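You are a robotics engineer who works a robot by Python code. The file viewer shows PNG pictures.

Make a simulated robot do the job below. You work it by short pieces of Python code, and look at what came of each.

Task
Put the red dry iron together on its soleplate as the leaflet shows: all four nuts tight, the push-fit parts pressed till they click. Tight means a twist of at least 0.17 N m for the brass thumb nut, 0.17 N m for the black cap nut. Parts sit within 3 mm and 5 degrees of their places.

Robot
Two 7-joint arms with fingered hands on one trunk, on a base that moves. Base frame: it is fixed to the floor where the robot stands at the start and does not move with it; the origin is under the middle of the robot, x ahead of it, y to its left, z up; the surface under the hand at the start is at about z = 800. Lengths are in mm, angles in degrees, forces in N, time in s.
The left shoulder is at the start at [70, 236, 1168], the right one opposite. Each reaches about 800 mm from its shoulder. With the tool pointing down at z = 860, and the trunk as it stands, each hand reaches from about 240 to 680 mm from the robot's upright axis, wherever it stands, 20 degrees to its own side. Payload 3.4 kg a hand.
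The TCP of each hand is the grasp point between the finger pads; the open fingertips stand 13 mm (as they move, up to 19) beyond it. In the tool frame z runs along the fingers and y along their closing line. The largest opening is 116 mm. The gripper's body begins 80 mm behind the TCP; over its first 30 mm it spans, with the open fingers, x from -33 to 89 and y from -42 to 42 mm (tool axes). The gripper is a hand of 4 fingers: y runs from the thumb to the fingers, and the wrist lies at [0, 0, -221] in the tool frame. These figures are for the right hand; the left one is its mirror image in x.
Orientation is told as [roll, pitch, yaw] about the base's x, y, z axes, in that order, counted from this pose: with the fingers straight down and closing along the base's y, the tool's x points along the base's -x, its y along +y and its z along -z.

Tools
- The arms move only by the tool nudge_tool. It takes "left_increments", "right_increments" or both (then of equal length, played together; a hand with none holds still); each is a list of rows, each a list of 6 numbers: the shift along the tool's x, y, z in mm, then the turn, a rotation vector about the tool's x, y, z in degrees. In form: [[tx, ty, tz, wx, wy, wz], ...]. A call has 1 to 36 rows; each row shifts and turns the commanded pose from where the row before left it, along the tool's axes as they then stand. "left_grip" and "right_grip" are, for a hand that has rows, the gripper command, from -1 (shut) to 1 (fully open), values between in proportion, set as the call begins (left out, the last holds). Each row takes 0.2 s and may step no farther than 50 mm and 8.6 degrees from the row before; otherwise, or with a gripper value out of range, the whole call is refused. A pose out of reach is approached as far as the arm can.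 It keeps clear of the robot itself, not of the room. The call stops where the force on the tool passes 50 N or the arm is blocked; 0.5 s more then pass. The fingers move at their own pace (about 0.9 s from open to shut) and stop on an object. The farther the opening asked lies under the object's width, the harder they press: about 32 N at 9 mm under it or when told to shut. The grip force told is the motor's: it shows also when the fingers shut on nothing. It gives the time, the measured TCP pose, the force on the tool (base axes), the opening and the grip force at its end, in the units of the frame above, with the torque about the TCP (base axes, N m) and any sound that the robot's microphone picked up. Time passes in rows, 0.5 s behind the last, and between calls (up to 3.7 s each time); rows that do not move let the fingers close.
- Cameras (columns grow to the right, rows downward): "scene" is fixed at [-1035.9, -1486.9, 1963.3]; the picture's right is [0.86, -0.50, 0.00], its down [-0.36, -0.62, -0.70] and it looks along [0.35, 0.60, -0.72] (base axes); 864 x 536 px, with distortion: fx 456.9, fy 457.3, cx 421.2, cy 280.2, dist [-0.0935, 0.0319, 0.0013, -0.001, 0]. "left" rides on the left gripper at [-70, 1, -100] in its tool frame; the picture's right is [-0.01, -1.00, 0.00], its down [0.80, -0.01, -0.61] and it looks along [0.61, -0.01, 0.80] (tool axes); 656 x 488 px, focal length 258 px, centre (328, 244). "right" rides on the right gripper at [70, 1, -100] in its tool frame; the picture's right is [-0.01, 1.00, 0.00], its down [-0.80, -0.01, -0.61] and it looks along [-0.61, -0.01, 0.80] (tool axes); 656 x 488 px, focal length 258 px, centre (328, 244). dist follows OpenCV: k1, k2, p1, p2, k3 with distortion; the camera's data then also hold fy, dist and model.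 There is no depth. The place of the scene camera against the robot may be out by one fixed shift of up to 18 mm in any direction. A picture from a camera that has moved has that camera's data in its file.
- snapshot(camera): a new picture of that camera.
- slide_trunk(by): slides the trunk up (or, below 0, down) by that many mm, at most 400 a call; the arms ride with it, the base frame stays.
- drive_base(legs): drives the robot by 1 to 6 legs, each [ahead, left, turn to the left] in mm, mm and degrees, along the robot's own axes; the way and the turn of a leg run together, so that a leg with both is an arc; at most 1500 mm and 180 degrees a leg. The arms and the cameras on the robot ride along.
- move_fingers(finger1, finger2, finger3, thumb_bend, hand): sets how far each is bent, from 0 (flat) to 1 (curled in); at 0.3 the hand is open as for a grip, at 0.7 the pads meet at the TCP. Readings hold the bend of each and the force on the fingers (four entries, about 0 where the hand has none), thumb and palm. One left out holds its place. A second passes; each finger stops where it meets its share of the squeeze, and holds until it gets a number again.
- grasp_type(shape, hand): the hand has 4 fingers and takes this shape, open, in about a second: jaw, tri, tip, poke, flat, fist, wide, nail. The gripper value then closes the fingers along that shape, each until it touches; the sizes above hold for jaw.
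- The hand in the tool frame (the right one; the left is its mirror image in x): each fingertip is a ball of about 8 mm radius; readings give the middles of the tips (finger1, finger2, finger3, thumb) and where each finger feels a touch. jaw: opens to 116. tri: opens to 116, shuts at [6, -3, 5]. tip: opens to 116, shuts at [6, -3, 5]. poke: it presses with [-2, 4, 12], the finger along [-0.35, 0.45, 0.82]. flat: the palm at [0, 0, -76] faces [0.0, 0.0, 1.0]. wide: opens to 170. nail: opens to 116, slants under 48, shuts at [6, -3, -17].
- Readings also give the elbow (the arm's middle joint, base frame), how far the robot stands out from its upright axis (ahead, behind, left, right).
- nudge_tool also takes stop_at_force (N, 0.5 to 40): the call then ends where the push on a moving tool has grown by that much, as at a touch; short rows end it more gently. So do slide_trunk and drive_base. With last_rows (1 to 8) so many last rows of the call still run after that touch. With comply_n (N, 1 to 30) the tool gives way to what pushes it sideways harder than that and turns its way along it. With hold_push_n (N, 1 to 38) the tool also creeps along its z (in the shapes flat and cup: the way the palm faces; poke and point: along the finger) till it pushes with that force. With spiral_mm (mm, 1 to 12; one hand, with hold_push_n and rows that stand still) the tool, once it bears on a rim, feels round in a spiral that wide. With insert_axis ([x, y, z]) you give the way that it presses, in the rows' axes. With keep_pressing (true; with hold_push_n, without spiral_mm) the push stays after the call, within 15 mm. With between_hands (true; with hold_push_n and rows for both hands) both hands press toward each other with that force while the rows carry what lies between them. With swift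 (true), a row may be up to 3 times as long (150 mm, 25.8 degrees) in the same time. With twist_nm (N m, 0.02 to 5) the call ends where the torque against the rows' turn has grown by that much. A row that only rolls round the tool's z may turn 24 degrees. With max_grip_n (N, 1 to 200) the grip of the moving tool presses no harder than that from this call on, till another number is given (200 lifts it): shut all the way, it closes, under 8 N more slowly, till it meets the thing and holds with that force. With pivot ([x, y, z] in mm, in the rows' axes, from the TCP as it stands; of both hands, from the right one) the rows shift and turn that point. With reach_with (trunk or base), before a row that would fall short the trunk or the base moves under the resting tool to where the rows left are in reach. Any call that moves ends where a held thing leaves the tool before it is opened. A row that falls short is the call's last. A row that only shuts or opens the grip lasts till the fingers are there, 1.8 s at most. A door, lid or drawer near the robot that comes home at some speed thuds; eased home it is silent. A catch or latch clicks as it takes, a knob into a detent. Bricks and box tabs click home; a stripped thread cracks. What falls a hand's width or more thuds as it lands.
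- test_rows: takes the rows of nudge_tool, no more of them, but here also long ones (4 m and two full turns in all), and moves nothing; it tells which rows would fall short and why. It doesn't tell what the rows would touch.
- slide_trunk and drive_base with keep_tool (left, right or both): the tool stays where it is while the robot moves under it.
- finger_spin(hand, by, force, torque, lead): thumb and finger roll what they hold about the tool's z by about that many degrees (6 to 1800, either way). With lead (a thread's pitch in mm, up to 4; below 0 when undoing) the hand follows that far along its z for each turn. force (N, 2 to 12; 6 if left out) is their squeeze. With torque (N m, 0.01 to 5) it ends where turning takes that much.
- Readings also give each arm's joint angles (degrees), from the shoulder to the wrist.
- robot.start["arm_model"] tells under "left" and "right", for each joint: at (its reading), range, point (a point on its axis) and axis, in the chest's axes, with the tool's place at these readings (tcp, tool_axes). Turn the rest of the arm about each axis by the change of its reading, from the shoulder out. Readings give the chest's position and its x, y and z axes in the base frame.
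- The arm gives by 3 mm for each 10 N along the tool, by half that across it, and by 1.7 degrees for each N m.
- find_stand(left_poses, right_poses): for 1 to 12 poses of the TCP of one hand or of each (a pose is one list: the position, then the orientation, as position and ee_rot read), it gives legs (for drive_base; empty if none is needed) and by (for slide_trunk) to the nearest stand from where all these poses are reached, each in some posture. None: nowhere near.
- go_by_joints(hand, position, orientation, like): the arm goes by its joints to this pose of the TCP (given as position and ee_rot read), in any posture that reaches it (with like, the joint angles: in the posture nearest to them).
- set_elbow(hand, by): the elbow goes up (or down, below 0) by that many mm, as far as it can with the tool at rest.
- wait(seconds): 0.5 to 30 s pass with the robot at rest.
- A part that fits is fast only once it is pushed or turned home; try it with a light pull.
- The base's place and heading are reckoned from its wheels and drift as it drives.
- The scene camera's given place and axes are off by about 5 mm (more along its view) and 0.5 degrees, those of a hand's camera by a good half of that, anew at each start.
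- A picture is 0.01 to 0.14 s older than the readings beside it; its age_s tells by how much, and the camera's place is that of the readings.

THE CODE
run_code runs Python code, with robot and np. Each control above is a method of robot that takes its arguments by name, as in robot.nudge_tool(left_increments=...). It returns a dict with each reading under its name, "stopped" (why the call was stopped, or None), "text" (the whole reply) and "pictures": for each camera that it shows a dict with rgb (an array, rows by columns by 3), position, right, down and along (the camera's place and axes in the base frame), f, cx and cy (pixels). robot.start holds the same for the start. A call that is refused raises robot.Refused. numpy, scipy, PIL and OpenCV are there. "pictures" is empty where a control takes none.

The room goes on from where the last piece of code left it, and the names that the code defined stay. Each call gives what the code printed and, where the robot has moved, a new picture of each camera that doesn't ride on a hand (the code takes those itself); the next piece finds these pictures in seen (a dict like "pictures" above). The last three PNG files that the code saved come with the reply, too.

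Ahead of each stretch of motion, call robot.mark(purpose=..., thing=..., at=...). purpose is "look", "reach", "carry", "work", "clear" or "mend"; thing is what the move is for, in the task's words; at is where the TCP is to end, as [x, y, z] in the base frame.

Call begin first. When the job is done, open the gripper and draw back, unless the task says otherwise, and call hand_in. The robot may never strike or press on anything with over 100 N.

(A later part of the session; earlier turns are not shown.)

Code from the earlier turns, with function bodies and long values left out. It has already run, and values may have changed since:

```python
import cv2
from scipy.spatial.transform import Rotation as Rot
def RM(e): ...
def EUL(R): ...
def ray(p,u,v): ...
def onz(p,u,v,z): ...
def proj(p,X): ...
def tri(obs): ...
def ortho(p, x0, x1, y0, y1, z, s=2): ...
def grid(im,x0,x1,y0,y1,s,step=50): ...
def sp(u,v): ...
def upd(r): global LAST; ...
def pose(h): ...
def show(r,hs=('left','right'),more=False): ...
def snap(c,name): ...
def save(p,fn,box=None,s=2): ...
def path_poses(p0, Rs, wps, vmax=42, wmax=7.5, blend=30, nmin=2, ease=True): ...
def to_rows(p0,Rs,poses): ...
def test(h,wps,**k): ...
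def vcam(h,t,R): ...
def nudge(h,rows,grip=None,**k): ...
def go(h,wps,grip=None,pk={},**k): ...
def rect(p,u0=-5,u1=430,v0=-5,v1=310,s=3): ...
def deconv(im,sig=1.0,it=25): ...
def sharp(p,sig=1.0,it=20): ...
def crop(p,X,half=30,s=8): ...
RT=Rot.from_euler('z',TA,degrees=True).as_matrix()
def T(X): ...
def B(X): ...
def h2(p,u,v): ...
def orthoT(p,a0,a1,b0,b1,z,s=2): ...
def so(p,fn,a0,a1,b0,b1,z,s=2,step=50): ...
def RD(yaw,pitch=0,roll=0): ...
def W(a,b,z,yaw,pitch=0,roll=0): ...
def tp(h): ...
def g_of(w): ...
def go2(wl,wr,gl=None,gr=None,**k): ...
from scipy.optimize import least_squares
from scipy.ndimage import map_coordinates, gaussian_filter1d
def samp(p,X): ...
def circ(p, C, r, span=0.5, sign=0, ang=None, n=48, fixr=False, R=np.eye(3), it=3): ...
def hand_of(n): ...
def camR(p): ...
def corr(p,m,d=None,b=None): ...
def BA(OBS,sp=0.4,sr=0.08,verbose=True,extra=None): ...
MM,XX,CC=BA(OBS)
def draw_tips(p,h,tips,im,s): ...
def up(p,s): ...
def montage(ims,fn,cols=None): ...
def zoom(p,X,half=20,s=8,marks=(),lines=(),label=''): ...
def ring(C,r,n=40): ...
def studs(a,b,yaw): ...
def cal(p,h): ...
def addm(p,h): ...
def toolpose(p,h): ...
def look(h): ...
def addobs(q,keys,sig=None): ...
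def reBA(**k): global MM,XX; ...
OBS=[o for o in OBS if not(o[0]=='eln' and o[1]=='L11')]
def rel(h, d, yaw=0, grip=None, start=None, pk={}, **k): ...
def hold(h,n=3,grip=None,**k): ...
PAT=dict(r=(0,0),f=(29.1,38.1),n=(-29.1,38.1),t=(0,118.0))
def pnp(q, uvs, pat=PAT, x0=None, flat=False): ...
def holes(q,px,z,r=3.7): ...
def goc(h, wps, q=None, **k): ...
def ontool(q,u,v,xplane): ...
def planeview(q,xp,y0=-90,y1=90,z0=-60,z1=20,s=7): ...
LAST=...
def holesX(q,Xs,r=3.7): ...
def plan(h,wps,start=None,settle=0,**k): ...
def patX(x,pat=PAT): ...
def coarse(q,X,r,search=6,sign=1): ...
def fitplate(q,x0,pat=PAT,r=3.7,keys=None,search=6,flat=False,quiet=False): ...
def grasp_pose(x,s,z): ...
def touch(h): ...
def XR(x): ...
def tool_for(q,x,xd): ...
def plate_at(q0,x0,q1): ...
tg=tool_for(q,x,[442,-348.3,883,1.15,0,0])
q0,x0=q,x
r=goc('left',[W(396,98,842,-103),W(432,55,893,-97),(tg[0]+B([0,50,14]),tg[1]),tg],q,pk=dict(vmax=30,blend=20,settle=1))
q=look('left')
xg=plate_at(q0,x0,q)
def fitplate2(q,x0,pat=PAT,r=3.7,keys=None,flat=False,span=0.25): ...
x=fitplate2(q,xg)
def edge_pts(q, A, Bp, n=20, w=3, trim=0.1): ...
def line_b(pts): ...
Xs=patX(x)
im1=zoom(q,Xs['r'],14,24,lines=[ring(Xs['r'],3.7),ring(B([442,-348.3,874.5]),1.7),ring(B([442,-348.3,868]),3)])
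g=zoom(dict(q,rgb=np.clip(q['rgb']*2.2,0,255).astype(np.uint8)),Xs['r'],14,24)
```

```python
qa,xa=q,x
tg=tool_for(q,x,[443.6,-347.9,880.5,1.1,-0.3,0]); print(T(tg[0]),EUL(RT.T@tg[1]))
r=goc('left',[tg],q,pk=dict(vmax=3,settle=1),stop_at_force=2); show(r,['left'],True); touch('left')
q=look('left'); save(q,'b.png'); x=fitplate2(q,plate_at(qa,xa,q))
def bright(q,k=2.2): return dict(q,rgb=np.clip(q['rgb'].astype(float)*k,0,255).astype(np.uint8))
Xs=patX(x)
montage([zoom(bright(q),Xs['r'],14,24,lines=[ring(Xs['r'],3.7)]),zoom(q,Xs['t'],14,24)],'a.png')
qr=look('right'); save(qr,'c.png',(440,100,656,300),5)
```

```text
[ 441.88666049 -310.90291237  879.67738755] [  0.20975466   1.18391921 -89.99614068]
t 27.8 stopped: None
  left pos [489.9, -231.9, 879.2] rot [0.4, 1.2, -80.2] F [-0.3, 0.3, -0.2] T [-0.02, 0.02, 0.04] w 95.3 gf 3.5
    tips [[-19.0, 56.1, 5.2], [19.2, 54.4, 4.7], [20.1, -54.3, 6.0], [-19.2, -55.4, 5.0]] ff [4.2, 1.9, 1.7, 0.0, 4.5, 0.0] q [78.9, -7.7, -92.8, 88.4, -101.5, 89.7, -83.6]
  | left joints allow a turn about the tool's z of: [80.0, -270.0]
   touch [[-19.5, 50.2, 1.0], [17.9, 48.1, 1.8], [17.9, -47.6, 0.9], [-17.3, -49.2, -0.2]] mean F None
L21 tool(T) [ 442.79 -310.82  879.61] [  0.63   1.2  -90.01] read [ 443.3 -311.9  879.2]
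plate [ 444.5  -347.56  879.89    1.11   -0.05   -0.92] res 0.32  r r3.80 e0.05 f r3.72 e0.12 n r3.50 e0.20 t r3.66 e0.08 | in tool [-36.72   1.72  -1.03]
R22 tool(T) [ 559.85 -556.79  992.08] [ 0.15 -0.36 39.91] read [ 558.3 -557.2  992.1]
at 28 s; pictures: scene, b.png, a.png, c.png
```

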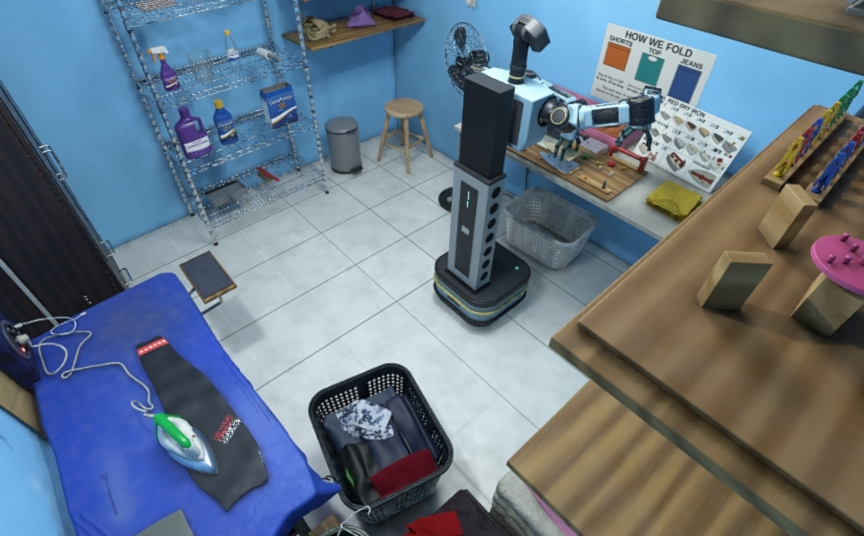

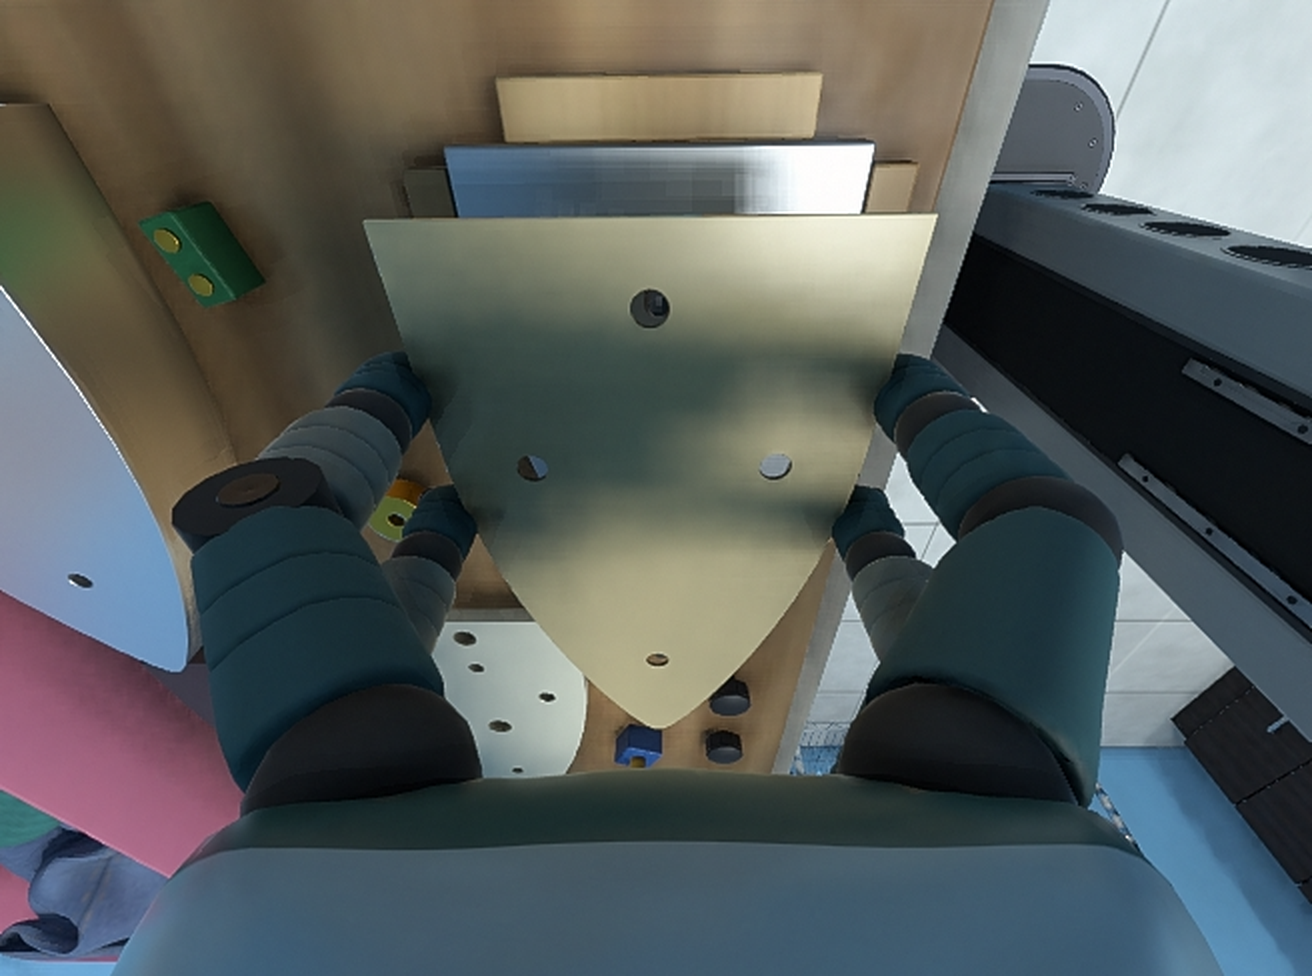

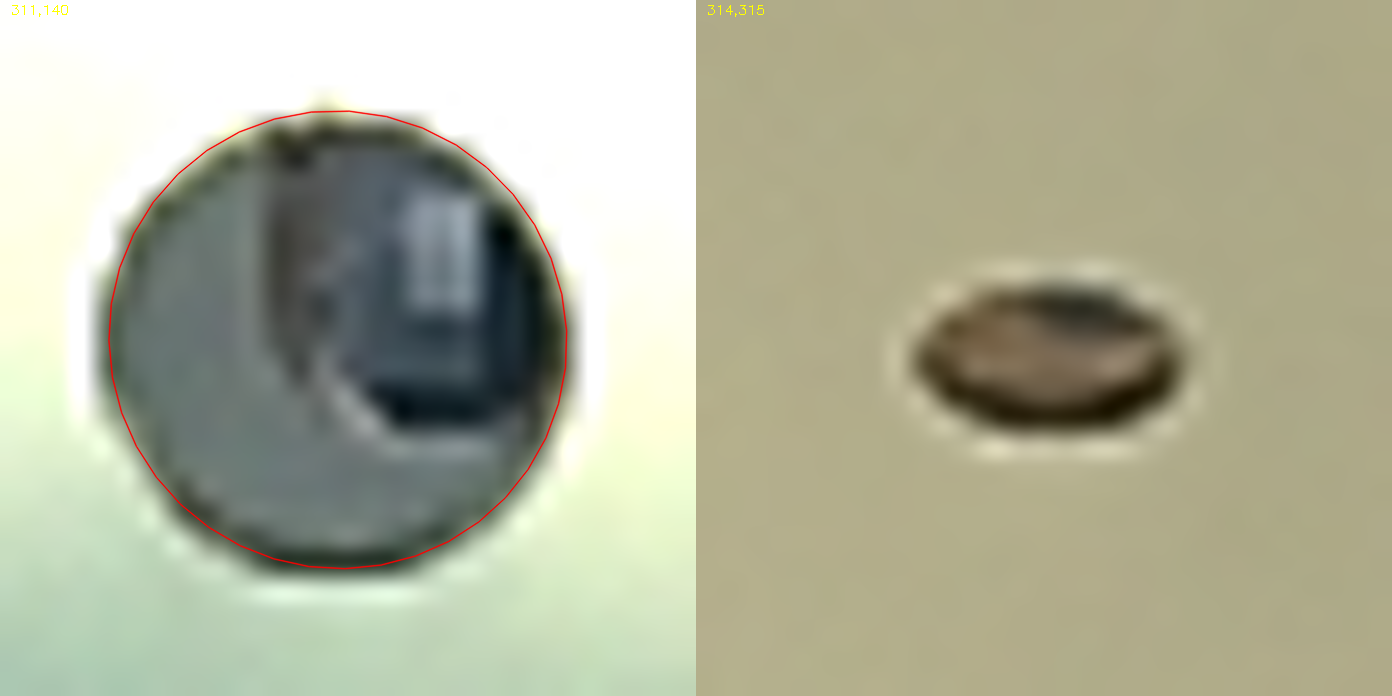

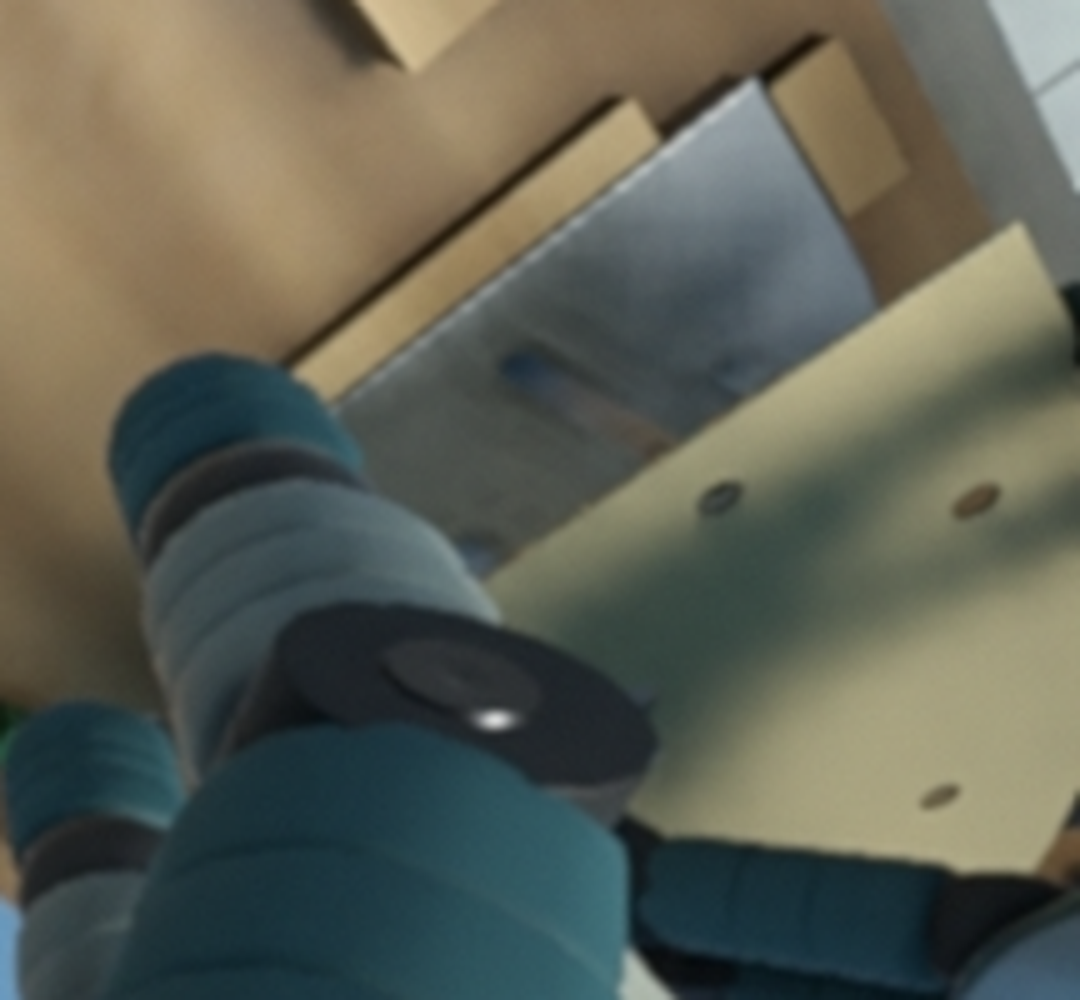

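```python
def steps(h,ds,grip=None,**k):
    # ds: list of shifts in table axes (each one row), optional 4th entry = turn about the vertical
    p,R=pose(h); poses=[]; pp,RR=p.copy(),R.copy()
    for d in ds:
        pp=pp+B(d[:3]); 
        if len(d)>3: RR=Rot.from_euler('z',d[3],degrees=True).as_matrix()@RR
        poses.append((pp,RR))
    return nudge(h,to_rows(p,R,poses),grip,**k)
qa,xa=q,x
r=steps('left',[[-1.6,0,0],[0,0,-1],[0,0,-2],[0,0,-3],[0,0,-3],[0,0,-2],[0,0,0]],stop_at_force=2); show(r,['left'],True); touch('left')
q=look('left'); save(q,'b.png'); x=fitplate2(q,plate_at(qa,xa,q))
Xs=patX(x); montage([zoom(bright(q),Xs['r'],14,24),zoom(q,Xs['t'],14,24)],'a.png')
```

```text
t 29.5 stopped: None
  left pos [486.2, -230.7, 866.9] rot [0.5, 1.2, -80.2] F [-0.4, 0.6, 0.0] T [0.01, -0.01, 0.02] w 95.3 gf 4.0
    tips [[-19.0, 56.1, 5.2], [19.2, 54.4, 4.7], [20.1, -54.3, 6.0], [-19.2, -55.4, 5.0]] ff [4.3, 2.0, 1.7, 0.0, 4.5, 0.1] q [78.0, -7.6, -94.1, 88.4, -102.4, 88.5, -83.3]
  | left joints allow a turn about the tool's z of: [90.0, -270.0]
   touch [[-19.2, 50.6, 1.2], [17.8, 49.2, 2.1], [17.3, -47.5, 0.8], [-18.2, -49.7, -0.4]] mean F None
L23 tool(T) [ 440.65 -310.51  867.65] [  0.68   1.2  -90.01] read [ 439.8 -310.1  866.9]
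plate [ 442.44 -347.24  867.5     1.07    0.16   -0.36] res 0.36  r r3.73 e0.15 f r3.39 e0.08 n r3.38 e0.14 t r3.73 e0.15 | in tool [-36.73   1.81  -0.6 ]
at 29 s; pictures: scene, b.png, a.png
```

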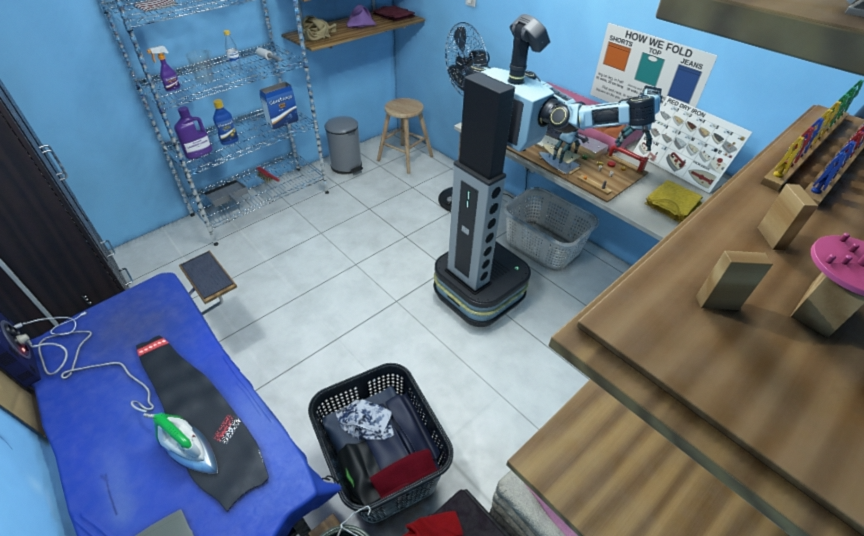

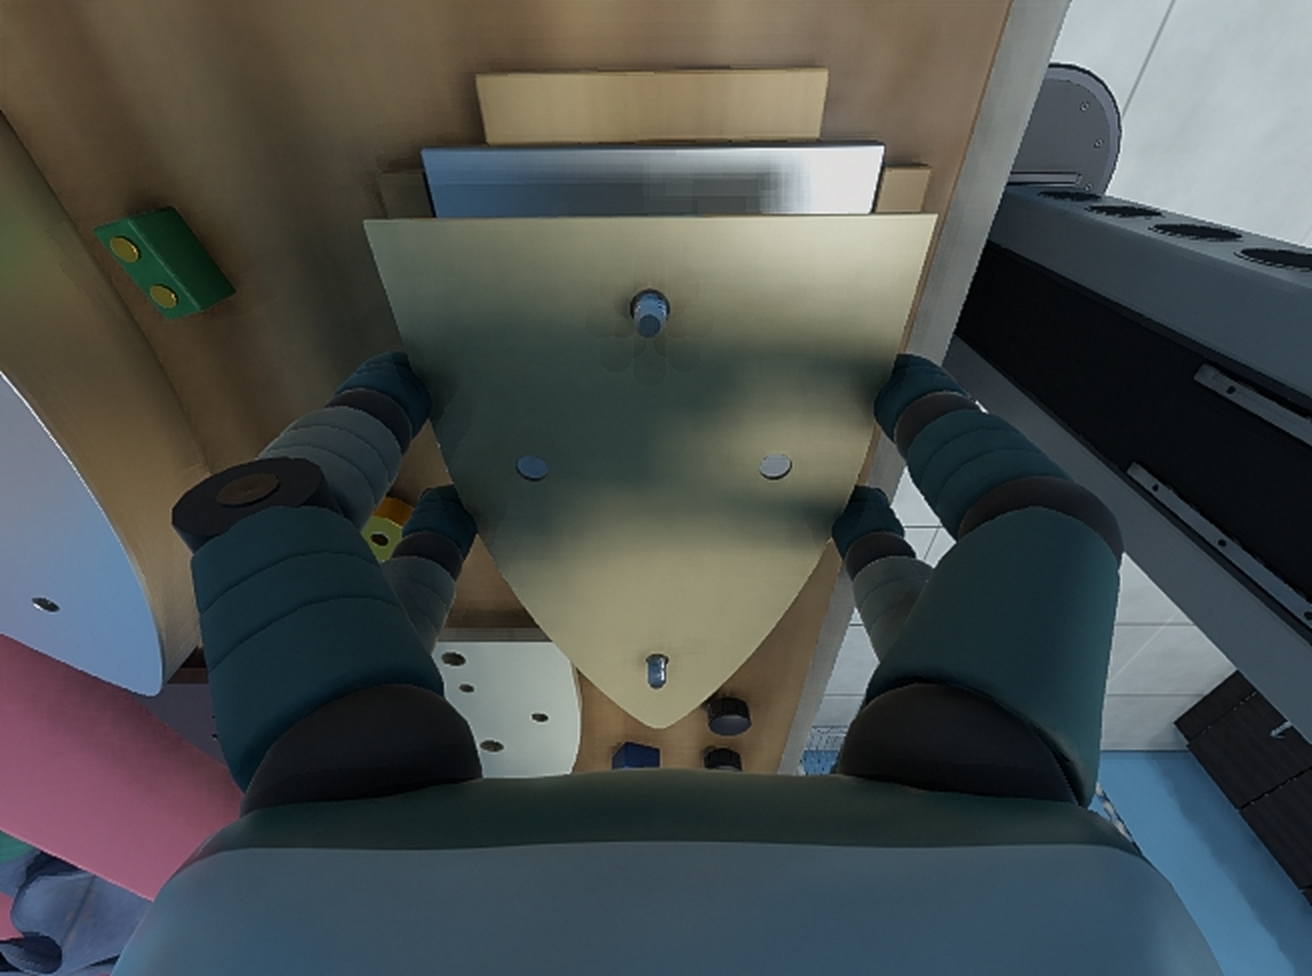

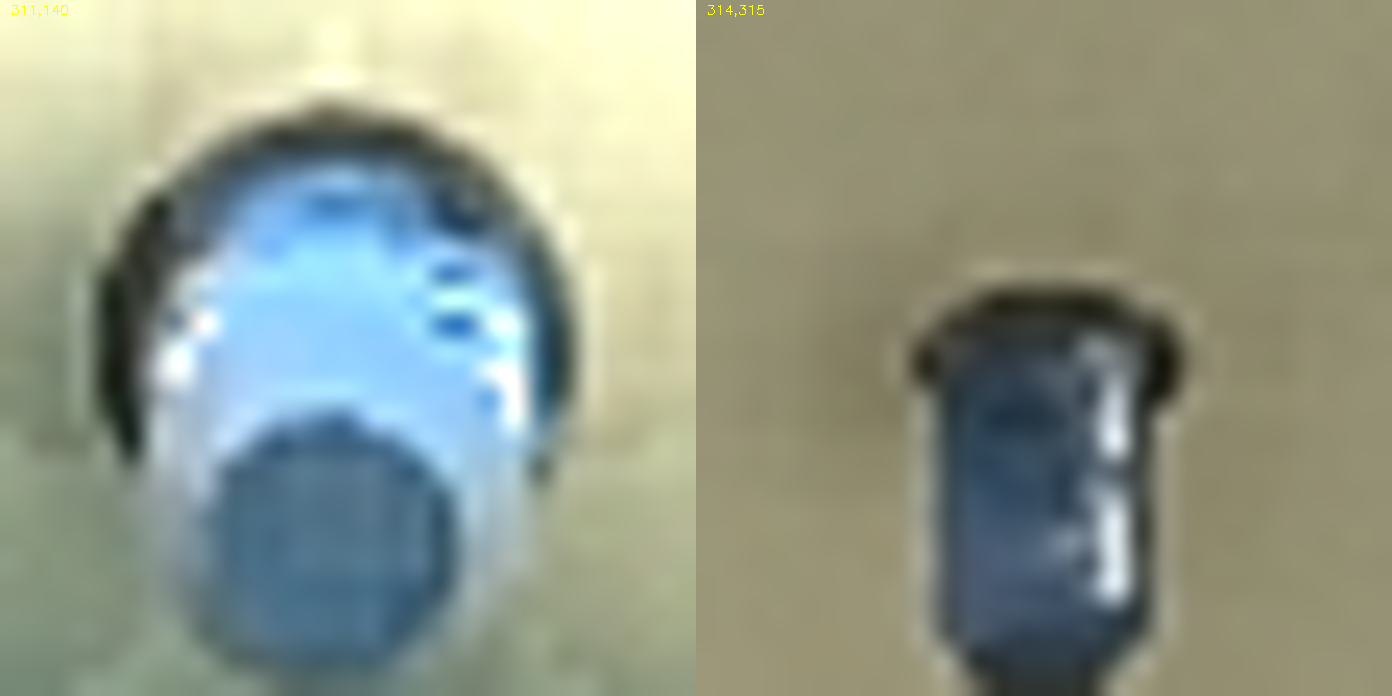

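```python
addL=q
r=steps('left',[[0,0,-5]]*4+[[0,0,-3.5]]*3+[[0,0,-2]],stop_at_force=2.5); show(r,['left'],True); touch('left')
qa,xa=q,x
q=look('left'); save(q,'b.png'); print(plate_at(qa,xa,q).round(1))
```

```text
t 31.5 stopped: None
  left pos [485.8, -232.5, 836.1] rot [0.4, 1.2, -80.2] F [1.0, 0.9, -0.3] T [-0.03, -0.02, 0.0] w 95.3 gf 3.9
    tips [[-19.0, 56.1, 5.2], [19.2, 54.4, 4.7], [20.1, -54.3, 6.0], [-19.2, -55.4, 5.0]] ff [4.3, 2.0, 1.7, 0.0, 4.5, 0.0] q [75.4, -8.2, -97.3, 86.2, -104.7, 85.2, -84.0]
  | left joints allow a turn about the tool's z of: [80.0, -270.0]
   touch [[-18.9, 50.7, 1.0], [17.7, 47.6, 2.1], [17.7, -46.8, 1.1], [-18.5, -49.4, -0.5]] mean F None
L24 tool(T) [ 438.93 -310.62  835.47] [  0.54   1.26 -90.11] read [ 439.1 -311.8  836.1]
[ 440.7 -347.4  835.3    1.     0.2   -0.2]
at 31 s; pictures: scene, b.png
```

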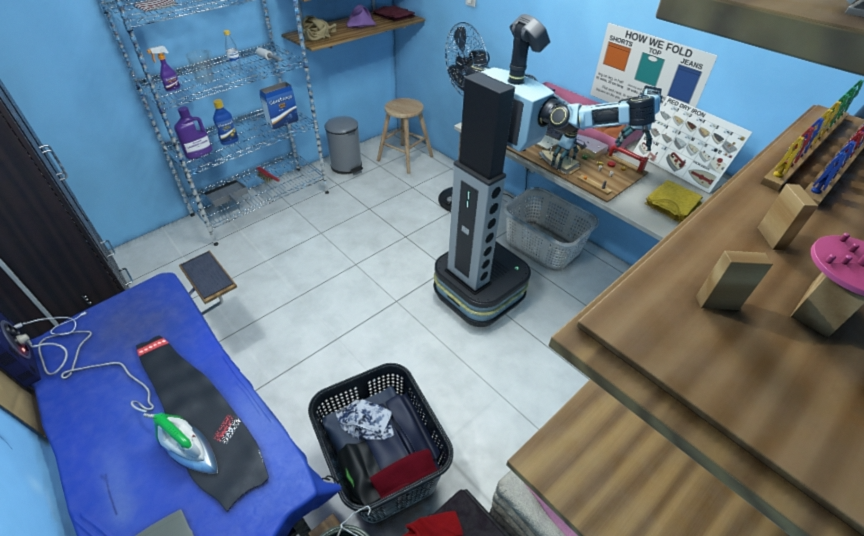

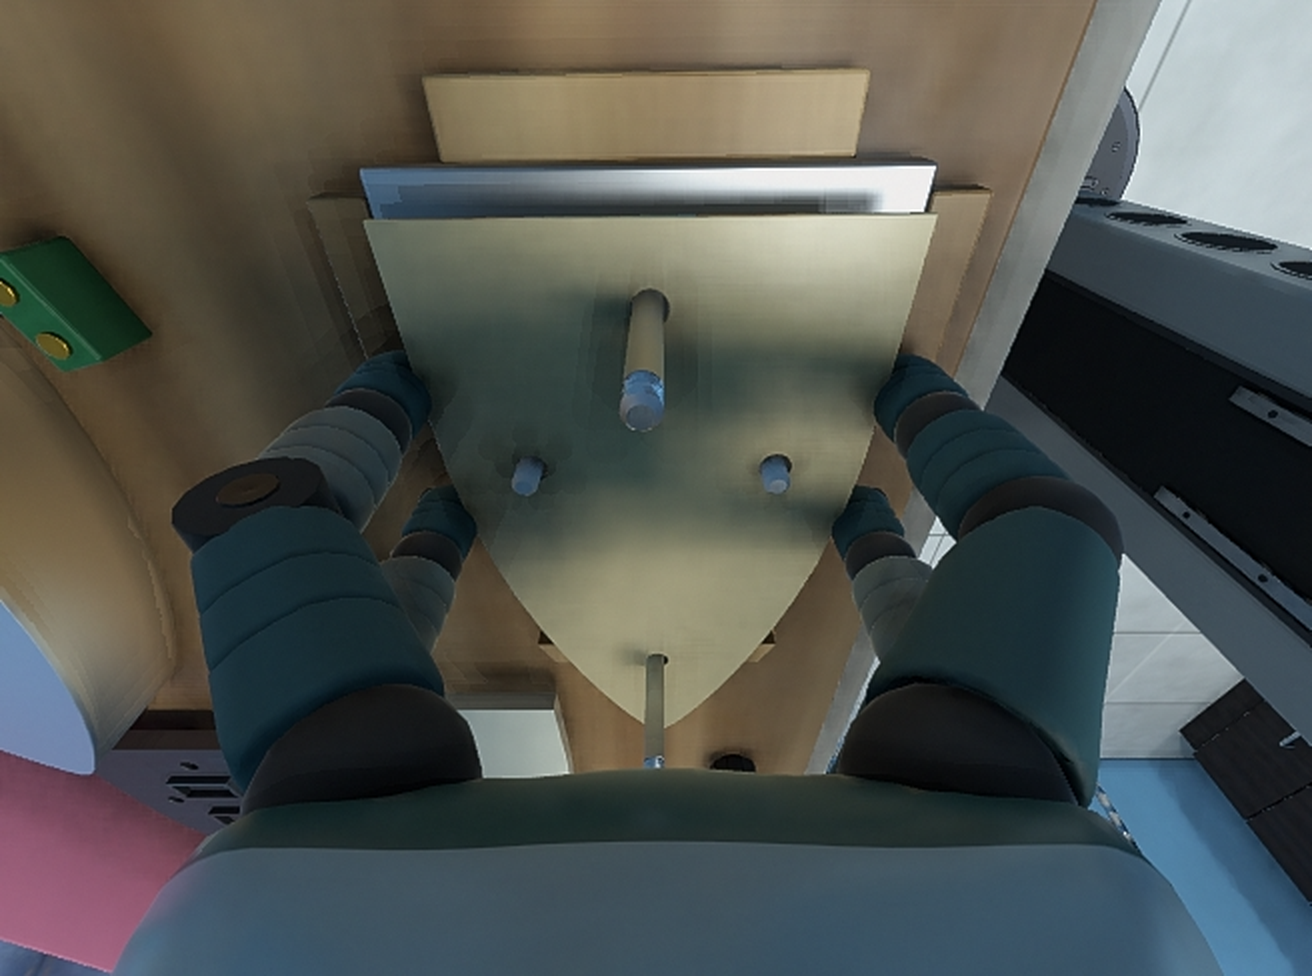

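```python
robot.mark(purpose='clear',thing='first mica sheet',at=B([441,-300,900]).round().tolist())
r=hold('left',2,grip=g_of(104.5)); show(r,['left'])
qrel=look('left')
r=go('left',[W(440,-310,860,-90,0,0),W(441,-300,900,-89)],pk=dict(vmax=30,settle=1,blend=10)); show(r,['left'],True)
q=look('left'); save(q,'b.png'); save(qrel,'a.png')
```

```text
t 32.8 stopped: None
  left pos [485.9, -232.4, 836.1] rot [0.4, 1.2, -80.2] F [-0.2, -0.4, 0.1] T [0.0, -0.01, 0.0] w 103.0 gf 0.0
  | left joints allow a turn about the tool's z of: [80.0, -270.0]
L25 tool(T) [ 439.07 -310.7   835.52] [  0.56   1.25 -90.09] read [ 439.3 -311.7  836.1]
t 34.1 stopped: None
  left pos [486.2, -218.6, 899.6] rot [-0.1, 0.0, -79.1] F [0.0, 0.0, -0.1] T [0.03, 0.01, 0.0] w 103.2 gf 0.0
    tips [[-18.9, 60.2, 3.5], [18.8, 59.6, 4.8], [18.8, -59.9, 4.8], [-19.2, -59.9, 3.2]] ff [0.0, 0.1, 0.0, 0.0, 0.0, 0.0] q [80.8, -4.0, -90.7, 93.3, -99.2, 90.4, -81.7]
  | left joints allow a turn about the tool's z of: [90.0, -260.0]
L26 tool(T) [ 441.81 -299.31  899.54] [ -0.21   0.04 -88.95] read [ 441.9 -298.2  899.6]
at 34 s; pictures: scene, b.png, a.png
```

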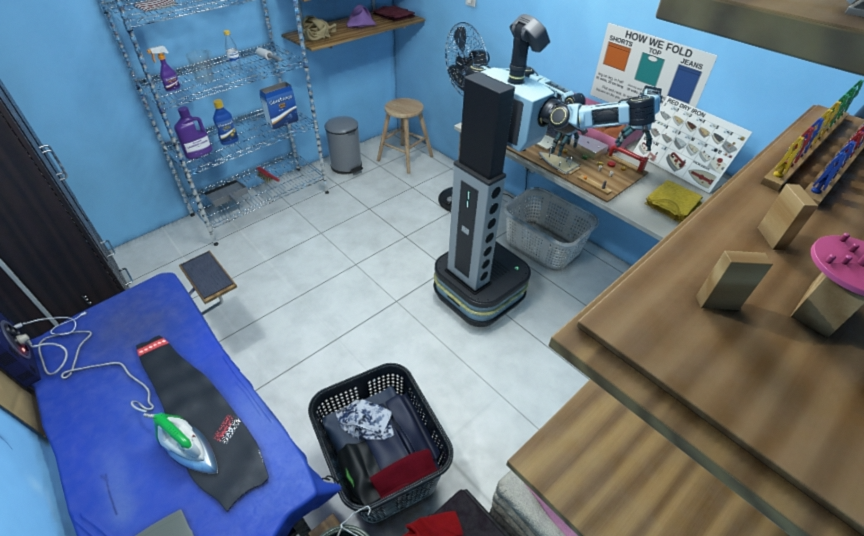

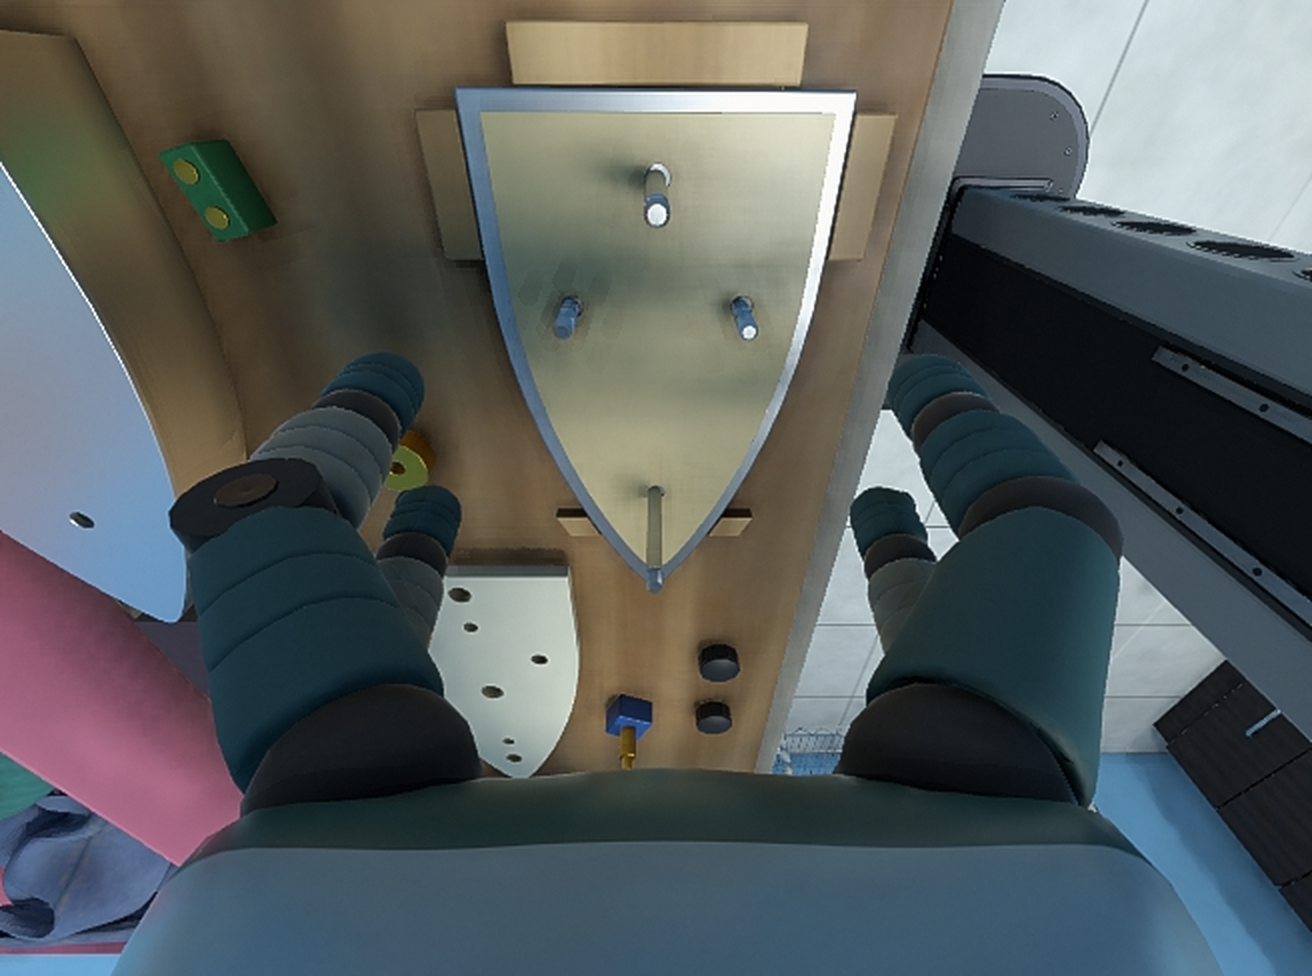

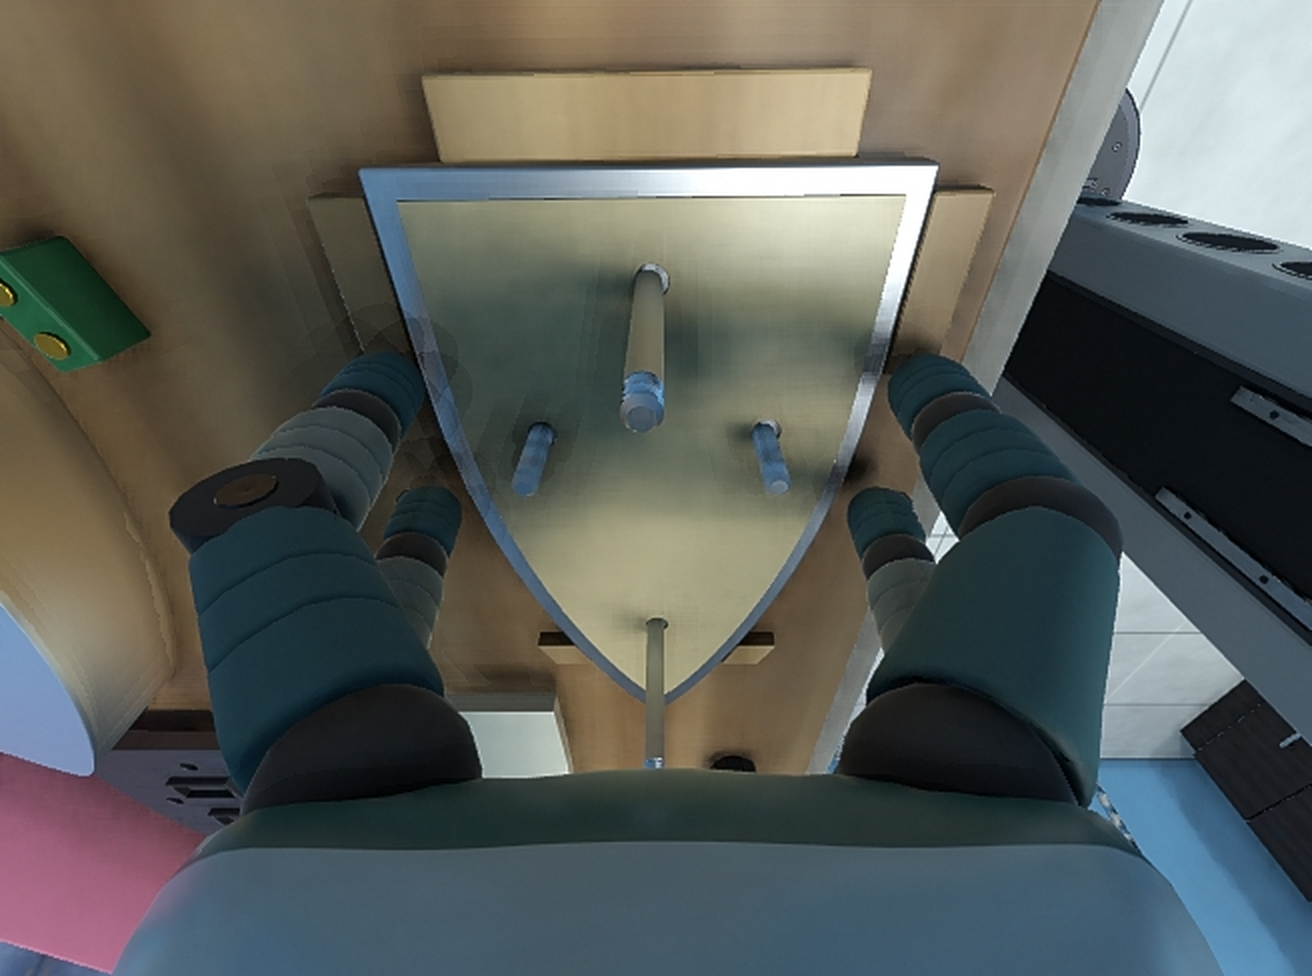

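```python
def edge_search(q,X,D,w=3,sign=0,sig=0.7):
    # X: world points, D: world tangents. search w px across the projected edge. returns uv found, normals, strength
    uv=proj(q,X); tv=proj(q,X+0.2*D)-uv; tv/=np.linalg.norm(tv,axis=1)[:,None]; nv=np.c_[-tv[:,1],tv[:,0]]
    rr=np.arange(-w,w+.01,0.125); pts=uv[:,None,:]+rr[None,:,None]*nv[:,None,:]
    im=q['rgb'].astype(np.float32)
    v=np.stack([map_coordinates(im[...,c],[pts[...,1],pts[...,0]],order=1,mode='nearest') for c in range(3)],-1)
    g=gaussian_filter1d(v,sig*8*0.6,axis=1,order=1,mode='nearest')*8
    s=np.linalg.norm(g,axis=-1) if sign==0 else np.maximum(sign*g.sum(-1),0)/1.7
    i0=s.argmax(1); m=s.max(1); wt=np.maximum(s-0.7*m[:,None],0)*(abs(np.arange(len(rr))[None]-i0[:,None])<8)+1e-9
    d=(wt*rr).sum(1)/wt.sum(1)
    ins=(uv[:,0]>w)&(uv[:,0]<655-w)&(uv[:,1]>w)&(uv[:,1]<487-w)
    return uv+d[:,None]*nv,nv,m*ins
def seg(A,Bp,n=10,trim=0.1):
    A=np.array(A,float);Bp=np.array(Bp,float); d=(Bp-A)/np.linalg.norm(Bp-A)
    return A+np.outer(np.linspace(trim,1-trim,n),Bp-A),np.tile(d,(n,1))
def cat(*L): return np.vstack([l[0] for l in L]),np.vstack([l[1] for l in L])
def arc(c,r,a0=0,a1=360,n=24):
    th=np.radians(np.linspace(a0,a1,n,endpoint=(a1-a0)%360!=0)); return np.array(c,float)+r*np.c_[np.cos(th),np.sin(th),0*th],np.c_[-np.sin(th),np.cos(th),0*th]
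def place(x,Pm): p,Q=XR(np.array(x,float)); return p+np.asarray(Pm,float)@Q.T
def fitmodel(q,model,x0,sd=(5,5,3,3,0.01,0.01),ws=(5,2.5,1.5),minS=4,prior=None,quiet=False):
    Pm,Dm=model; x=np.array(x0,float); xp=x.copy() if prior is None else np.array(prior,float)
    for w in ws:
        X=place(x,Pm); uv,nv,m=edge_search(q,X,Dm@XR(x)[1].T,w); ok=m>minS
        def f(y):
            e=((proj(q,place(y,Pm[ok]))-uv[ok])*nv[ok]).sum(1)/0.3
            return np.r_[np.sign(e)*np.sqrt(2*np.log1p(e*e/2)),(y-xp)/sd]
        x=least_squares(f,x).x
    e=((proj(q,place(x,Pm[ok]))-uv[ok])*nv[ok]).sum(1)
    if not quiet: print('fit',x.round(2),'n %d/%d med %.2f px, out %d'%(ok.sum(),len(ok),np.median(abs(e)),(abs(e)>0.8).sum()))
    return x
def overlay(q,items,s=3,box=None,gain=1):
    im=up(bright(q,gain),s)
    for X in items:
        for u,v in np.atleast_2d(proj(q,X)): cv2.circle(im,(int(((u+.5)*s-.5)*16),int(((v+.5)*s-.5)*16)),16,(255,0,0),-1,cv2.LINE_AA,4)
    if box: im=im[box[1]*s:box[3]*s,box[0]*s:box[2]*s]
    return im
J={'jf':dict(L20=(498,86),L21=(496,78),L23=(476,74),L25=(423,76),L26=(506,21)),'jn':dict(L20=(811,82),L21=(823,73),L23=(828,69),L25=(871,68),L26=(808,23)),
 'sf':dict(L20=(448.5,152),L25=(359,169),L26=(456,88)),'sn':dict(L20=(862,148.5),L25=(938,160),L26=(856,90)),
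 'mf':dict(L25=(397,201),L26=(481,112)),'mn':dict(L25=(904,195),L26=(832,114)),
 'rt':dict(L23=(649.5,325.5),L25=(642,415.5),L26=(657,213)),'ft':dict(L25=(524,488),L26=(561.5,332)),'nt':dict(L25=(779,487),L26=(749.5,332))}
for k,d in J.items():
    X,e=tri([h2(CC[n],*uv) for n,uv in d.items()]); print(k,T(X).round(1),np.array(e).tolist())
montage([zoom(CC['L26'],B([442,-348,860]),20,14),zoom(CC['L25'],B([442,-348,868]),20,14),zoom(CC['L25'],B([470,-310,835]),20,14),zoom(CC['L25'],B([412,-310,835]),20,14)],'a.png',2)
```

```text
jf [ 485.1 -382.9  811.2] [[1.3, -0.7], [0.4, -1.2], [-0.2, -0.1], [-2.9, -1.4], [0.3, 3.0]]
jn [ 407.7 -383.6  835.8] [[0.1, -0.0], [0.2, -0.1], [-0.0, 0.7], [-0.6, -0.2], [0.0, -0.5]]
sf [ 500.8 -368.2  814.5] [[1.2, -0.9], [-2.5, -1.6], [0.3, 2.1]]
sn [ 391.5 -371.1  831.2] [[0.3, -1.1], [-0.4, 1.3], [-0.1, 0.2]]
mf [ 493.3 -363.1  817.4] [[-2.0, -1.9], [1.2, 1.5]]
mn [ 396.9 -366.3  833.5] [[-1.1, 0.8], [0.7, -0.6]]
rt [ 442.  -348.6  878.9] [[0.5, -1.6], [-4.7, 0.7], [2.4, 1.1]]
ft [ 470.7 -308.9  843.4] [[-2.5, -0.7], [1.8, 0.7]]
nt [ 413.  -311.9  846.5] [[-1.6, 0.2], [1.2, -0.2]]
at 34 s; pictures: a.png
```

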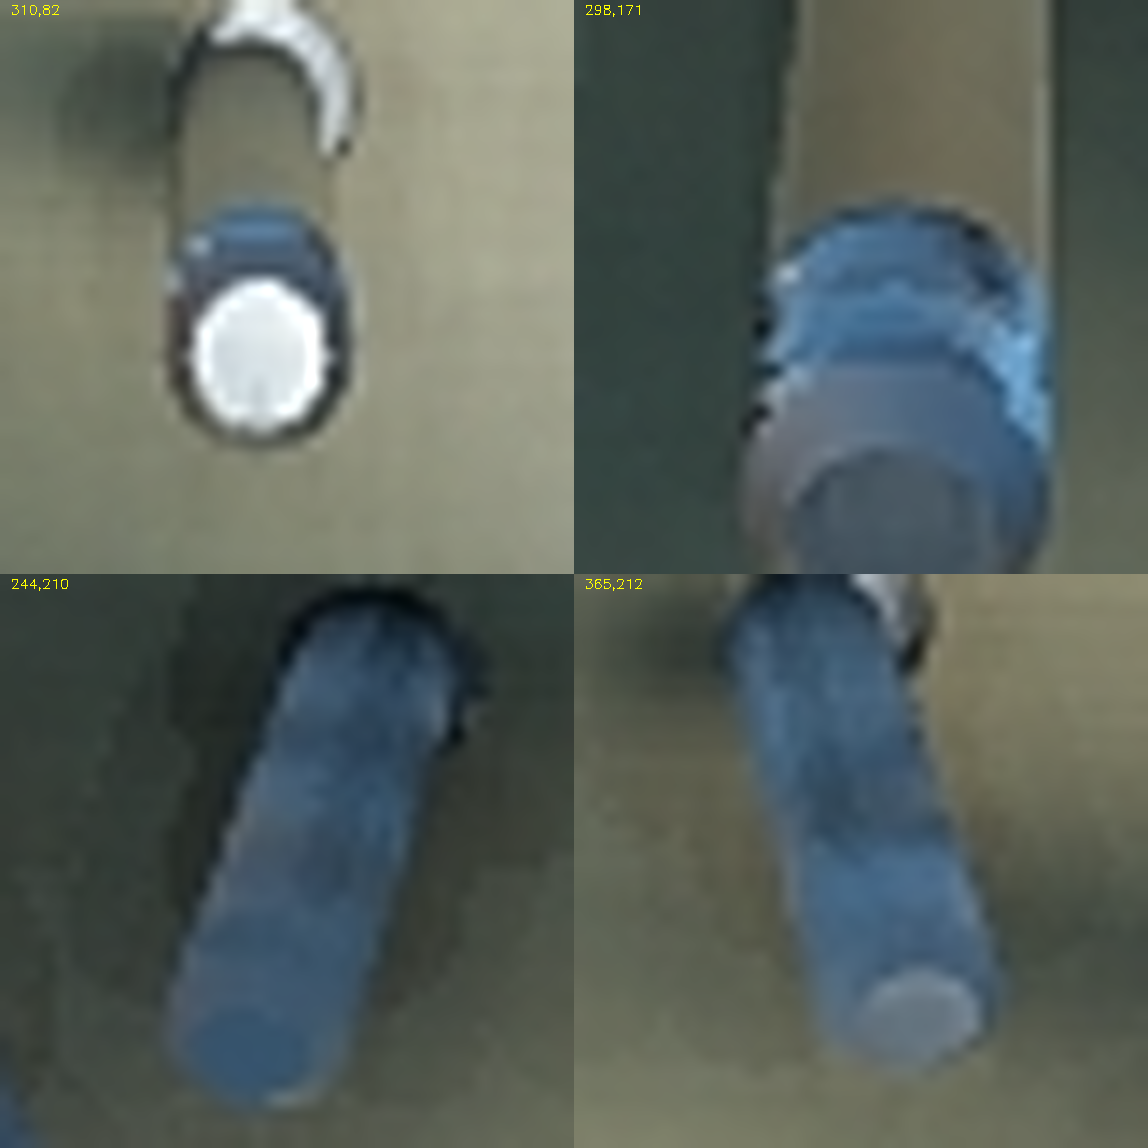

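```python
def corner(q,u,v,z,d1,d2,L=12):
    # subpixel corner: two edges leaving the corner along table directions d1,d2 (deg)
    X=onz(q,u/2-.25,v/2-.25,z); ls=[]
    for d in (d1,d2):
        D=B([np.cos(np.radians(d)),np.sin(np.radians(d)),0]); Pm,Dm=seg(X+1.5*D,X+L*D,12,0)
        uv,nv,m=edge_search(q,Pm,Dm,1.6); n=nv.mean(0); ls.append((n,np.median(uv@n)))
    return np.linalg.solve([ls[0][0],ls[1][0]],[ls[0][1],ls[1][1]])
DIR={'jf':(181.1,91.1),'jn':(1.1,91.1),'mf':(181.1,91.1),'mn':(1.1,91.1)}
OB2=[]
for k,d in J.items():
    for n,(u,v) in d.items():
        uv=corner(CC[n],u,v,820,*DIR[k],L=10) if k in DIR else np.array([u/2-.25,v/2-.25])
        if k in DIR: print(k,n,(uv-[u/2-.25,v/2-.25]).round(2),end='; ')
        OB2.append((k,n,uv,0.25 if k in DIR else 0.4))
for k,d in {'jf':dict(L1=(903,309),L0=(1136,38),R1=(986,177),R0=(755,459),R2=None),'jn':dict(L1=(881,397),L0=(1095,183),R0=(747,352),R2=(1127,241)),
            'g1':dict(L20=(180,241),L21=(167,239),L23=(124,248),L26=(186,172),L1=(898,180)),'g2':dict(L20=(211,285),L21=(200,285),L23=(163,296),L25=(53,345),L26=(216,217),L1=(881,183)),
            'tp3':dict(L20=(498,724),L21=(500,726),L23=(492,745),L26=(492,691)),'tp4':dict(L20=(545,694),L21=(547,696),L23=(540,717),L26=(539,659)),'tp5':dict(L20=(475,665),L21=(476,667),L23=(466,688),L26=(470,627)),
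            'cvt':dict(L1=(758,16),L20=(88,575),L21=(80,580),L23=(45,604),L26=(81,520))}.items():
    for n,uv in d.items():
        if uv: OB2.append((k,n,np.array(uv)/2-.25,0.5))
OBS+=OB2
reBA(sp=0.9,sr=0.1)
for k in ('jf','jn','sf','sn','mf','mn','rt','ft','nt','g1','g2','cvt','cvm','cvr','tp3','elr','elt','m2r','m2t'): print(k,T(XX[k]).round(2))
```

```text
jf L20 [-0.53  0.44]; jf L21 [-0.55 -0.12]; jf L23 [-0.73  0.33]; jf L25 [-0.87  0.08]; jf L26 [-0.61  0.08]; jn L20 [ 0.05 -0.4 ]; jn L21 [-0.23 -0.4 ]; jn L23 [ 0.49 -0.66]; jn L25 [ 0.36 -0.28]; jn L26 [ 0.11 -0.45]; mf L25 [-0.51  0.58]; mf L26 [-0.77 -0.26]; mn L25 [ 1.54 -1.13]; mn L26 [ 1.51 -1.19]; cost 41.49329490928012 178
left [ 0.454 -0.67  -0.481  0.097 -0.113  0.14  -0.   ] [0.75 1.12 1.26 0.1  0.11 0.1  0.  ]
right [-0.609  2.118  1.517  0.373 -0.149  0.026  0.   ] [1.19 1.31 1.36 0.17 0.15 0.13 0.  ]
base [-0.49 -0.05  0.07  0.02  0.02  0.39]
L0 [-0.23 -0.19  0.29 -0.02  0.03  0.05]
L1 [-0.    0.48  1.16  0.07 -0.01 -0.05]
L11 [-0.07 -0.03  0.58  0.01  0.02 -0.05]
L2 [-0.26  0.03 -0.12 -0.02 -0.01 -0.  ]
L20 [-0.67 -0.36 -0.92 -0.01  0.04 -0.01]
L21 [-0.43 -0.37 -0.19  0.03  0.04 -0.01]
L23 [ 0.   -0.06 -0.27  0.06  0.03 -0.01]
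L25 [ 1.22  0.1   0.63 -0.01 -0.01  0.02]
L26 [-0.86  0.84 -0.24 -0.03 -0.04 -0.05]
L3 [ 0.65 -0.69 -0.94 -0.07 -0.03  0.08]
R0 [ 0.2   0.19 -0.23  0.02  0.02 -0.04]
R1 [-0.04 -0.01 -0.39 -0.03 -0.01 -0.03]
R2 [ 0.47  0.07  0.63 -0.03  0.02  0.05]
jf [ 482.73 -382.78  817.8 ]
jn [ 403.25 -384.41  817.93]
sf [ 497.87 -368.73  819.76]
sn [ 387.17 -370.66  818.52]
mf [ 491.79 -363.44  821.47]
mn [ 392.92 -365.79  822.21]
rt [ 442.11 -348.13  876.15]
ft [ 470.63 -309.04  842.69]
nt [ 412.58 -310.63  843.39]
g1 [ 574.97 -348.09  828.97]
g2 [ 572.84 -336.16  828.33]
cvt [ 655.55 -236.04  851.96]
cvm [ 656.4  -294.33  850.64]
cvr [ 657.44 -354.31  850.75]
tp3 [532.66 -86.53 829.61]
elr [530.27  64.97 824.5 ]
elt [528.15 182.64 825.08]
m2r [649.69  70.34 823.57]
m2t [647.48 188.16 823.61]
at 34 s; pictures: none, as the robot has not moved
```

```python
SOLE=np.array([442.1,-348.1,819.5,1.17,0,0])
def inS(X): p,Q=XR(SOLE); return Q.T@(X-p)
jf,jn=inS(XX['jf']),inS(XX['jn']); print(jf,jn)
JIG=cat(seg(jf,jn,24,0.04),seg(jf+[0,1,0],jf+[0,11,0],7),seg(jn+[0,1,0],jn+[0,11,0],7))
for n in ('L20','L21','L23','L25','L26'): fitmodel(CC[n],JIG,SOLE,sd=(5,5,1,3,.01,.01),ws=(3,1.5,1.5))
robot.mark(purpose='reach',thing='heating element',at=B([529.6,103,825]).round().tolist())
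r=go('left',[W(470,-150,905,-89),W(529.6,90,885,-89),W(529.6,103,846,-89)],grip=g_of(103),pk=dict(settle=1)); show(r,['left'],True)
q=look('left'); save(q,'a.png'); x=fitplate(q,[530.3,65,825,1.03,0,0],r=3.8,search=4)
```

```text
[ 39.91593469 -35.50729508  -1.69701211] [-39.58307103 -35.51143063  -1.57166095]
fit [ 442.12 -348.08  819.61    1.19   -0.     -0.  ] n 38/38 med 0.16 px, out 3
fit [ 442.12 -348.04  819.56    1.16   -0.     -0.  ] n 38/38 med 0.15 px, out 2
fit [ 442.13 -348.1   819.34    1.2    -0.      0.  ] n 38/38 med 0.16 px, out 1
fit [ 442.19 -348.08  819.94    1.14   -0.     -0.  ] n 38/38 med 0.13 px, out 0
fit [ 442.01 -348.05  819.56    1.3    -0.     -0.  ] n 38/38 med 0.11 px, out 0
t 37.7 stopped: None
  left pos [509.2, 190.9, 845.8] rot [0.1, 0.0, -79.2] F [0.1, 0.0, 0.4] T [-0.03, 0.0, -0.02] w 101.6 gf 0.0
    tips [[-19.6, 59.1, 4.0], [18.8, 59.6, 4.8], [18.9, -58.2, 5.5], [-19.2, -58.4, 3.9]] ff [0.1, 0.0, 0.0, 0.0, 0.0, 0.0] q [75.3, 68.0, -91.5, 113.6, -101.4, 78.3, -132.2]
  | left joints allow a turn about the tool's z of: [40.0, -300.0]
L27 tool(T) [532.93 101.53 845.82] [  0.1    0.03 -88.98] read [534.3 101.4 845.8]
plate [530.57  64.59 824.64   1.04   0.09  -0.33] res 0.06  r r3.95 e0.05 f r3.90 e0.10 n r3.85 e0.07 t r3.79 e0.11 | in tool [-36.9   -3.05  21.16]
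at 38 s; pictures: scene, a.png
```

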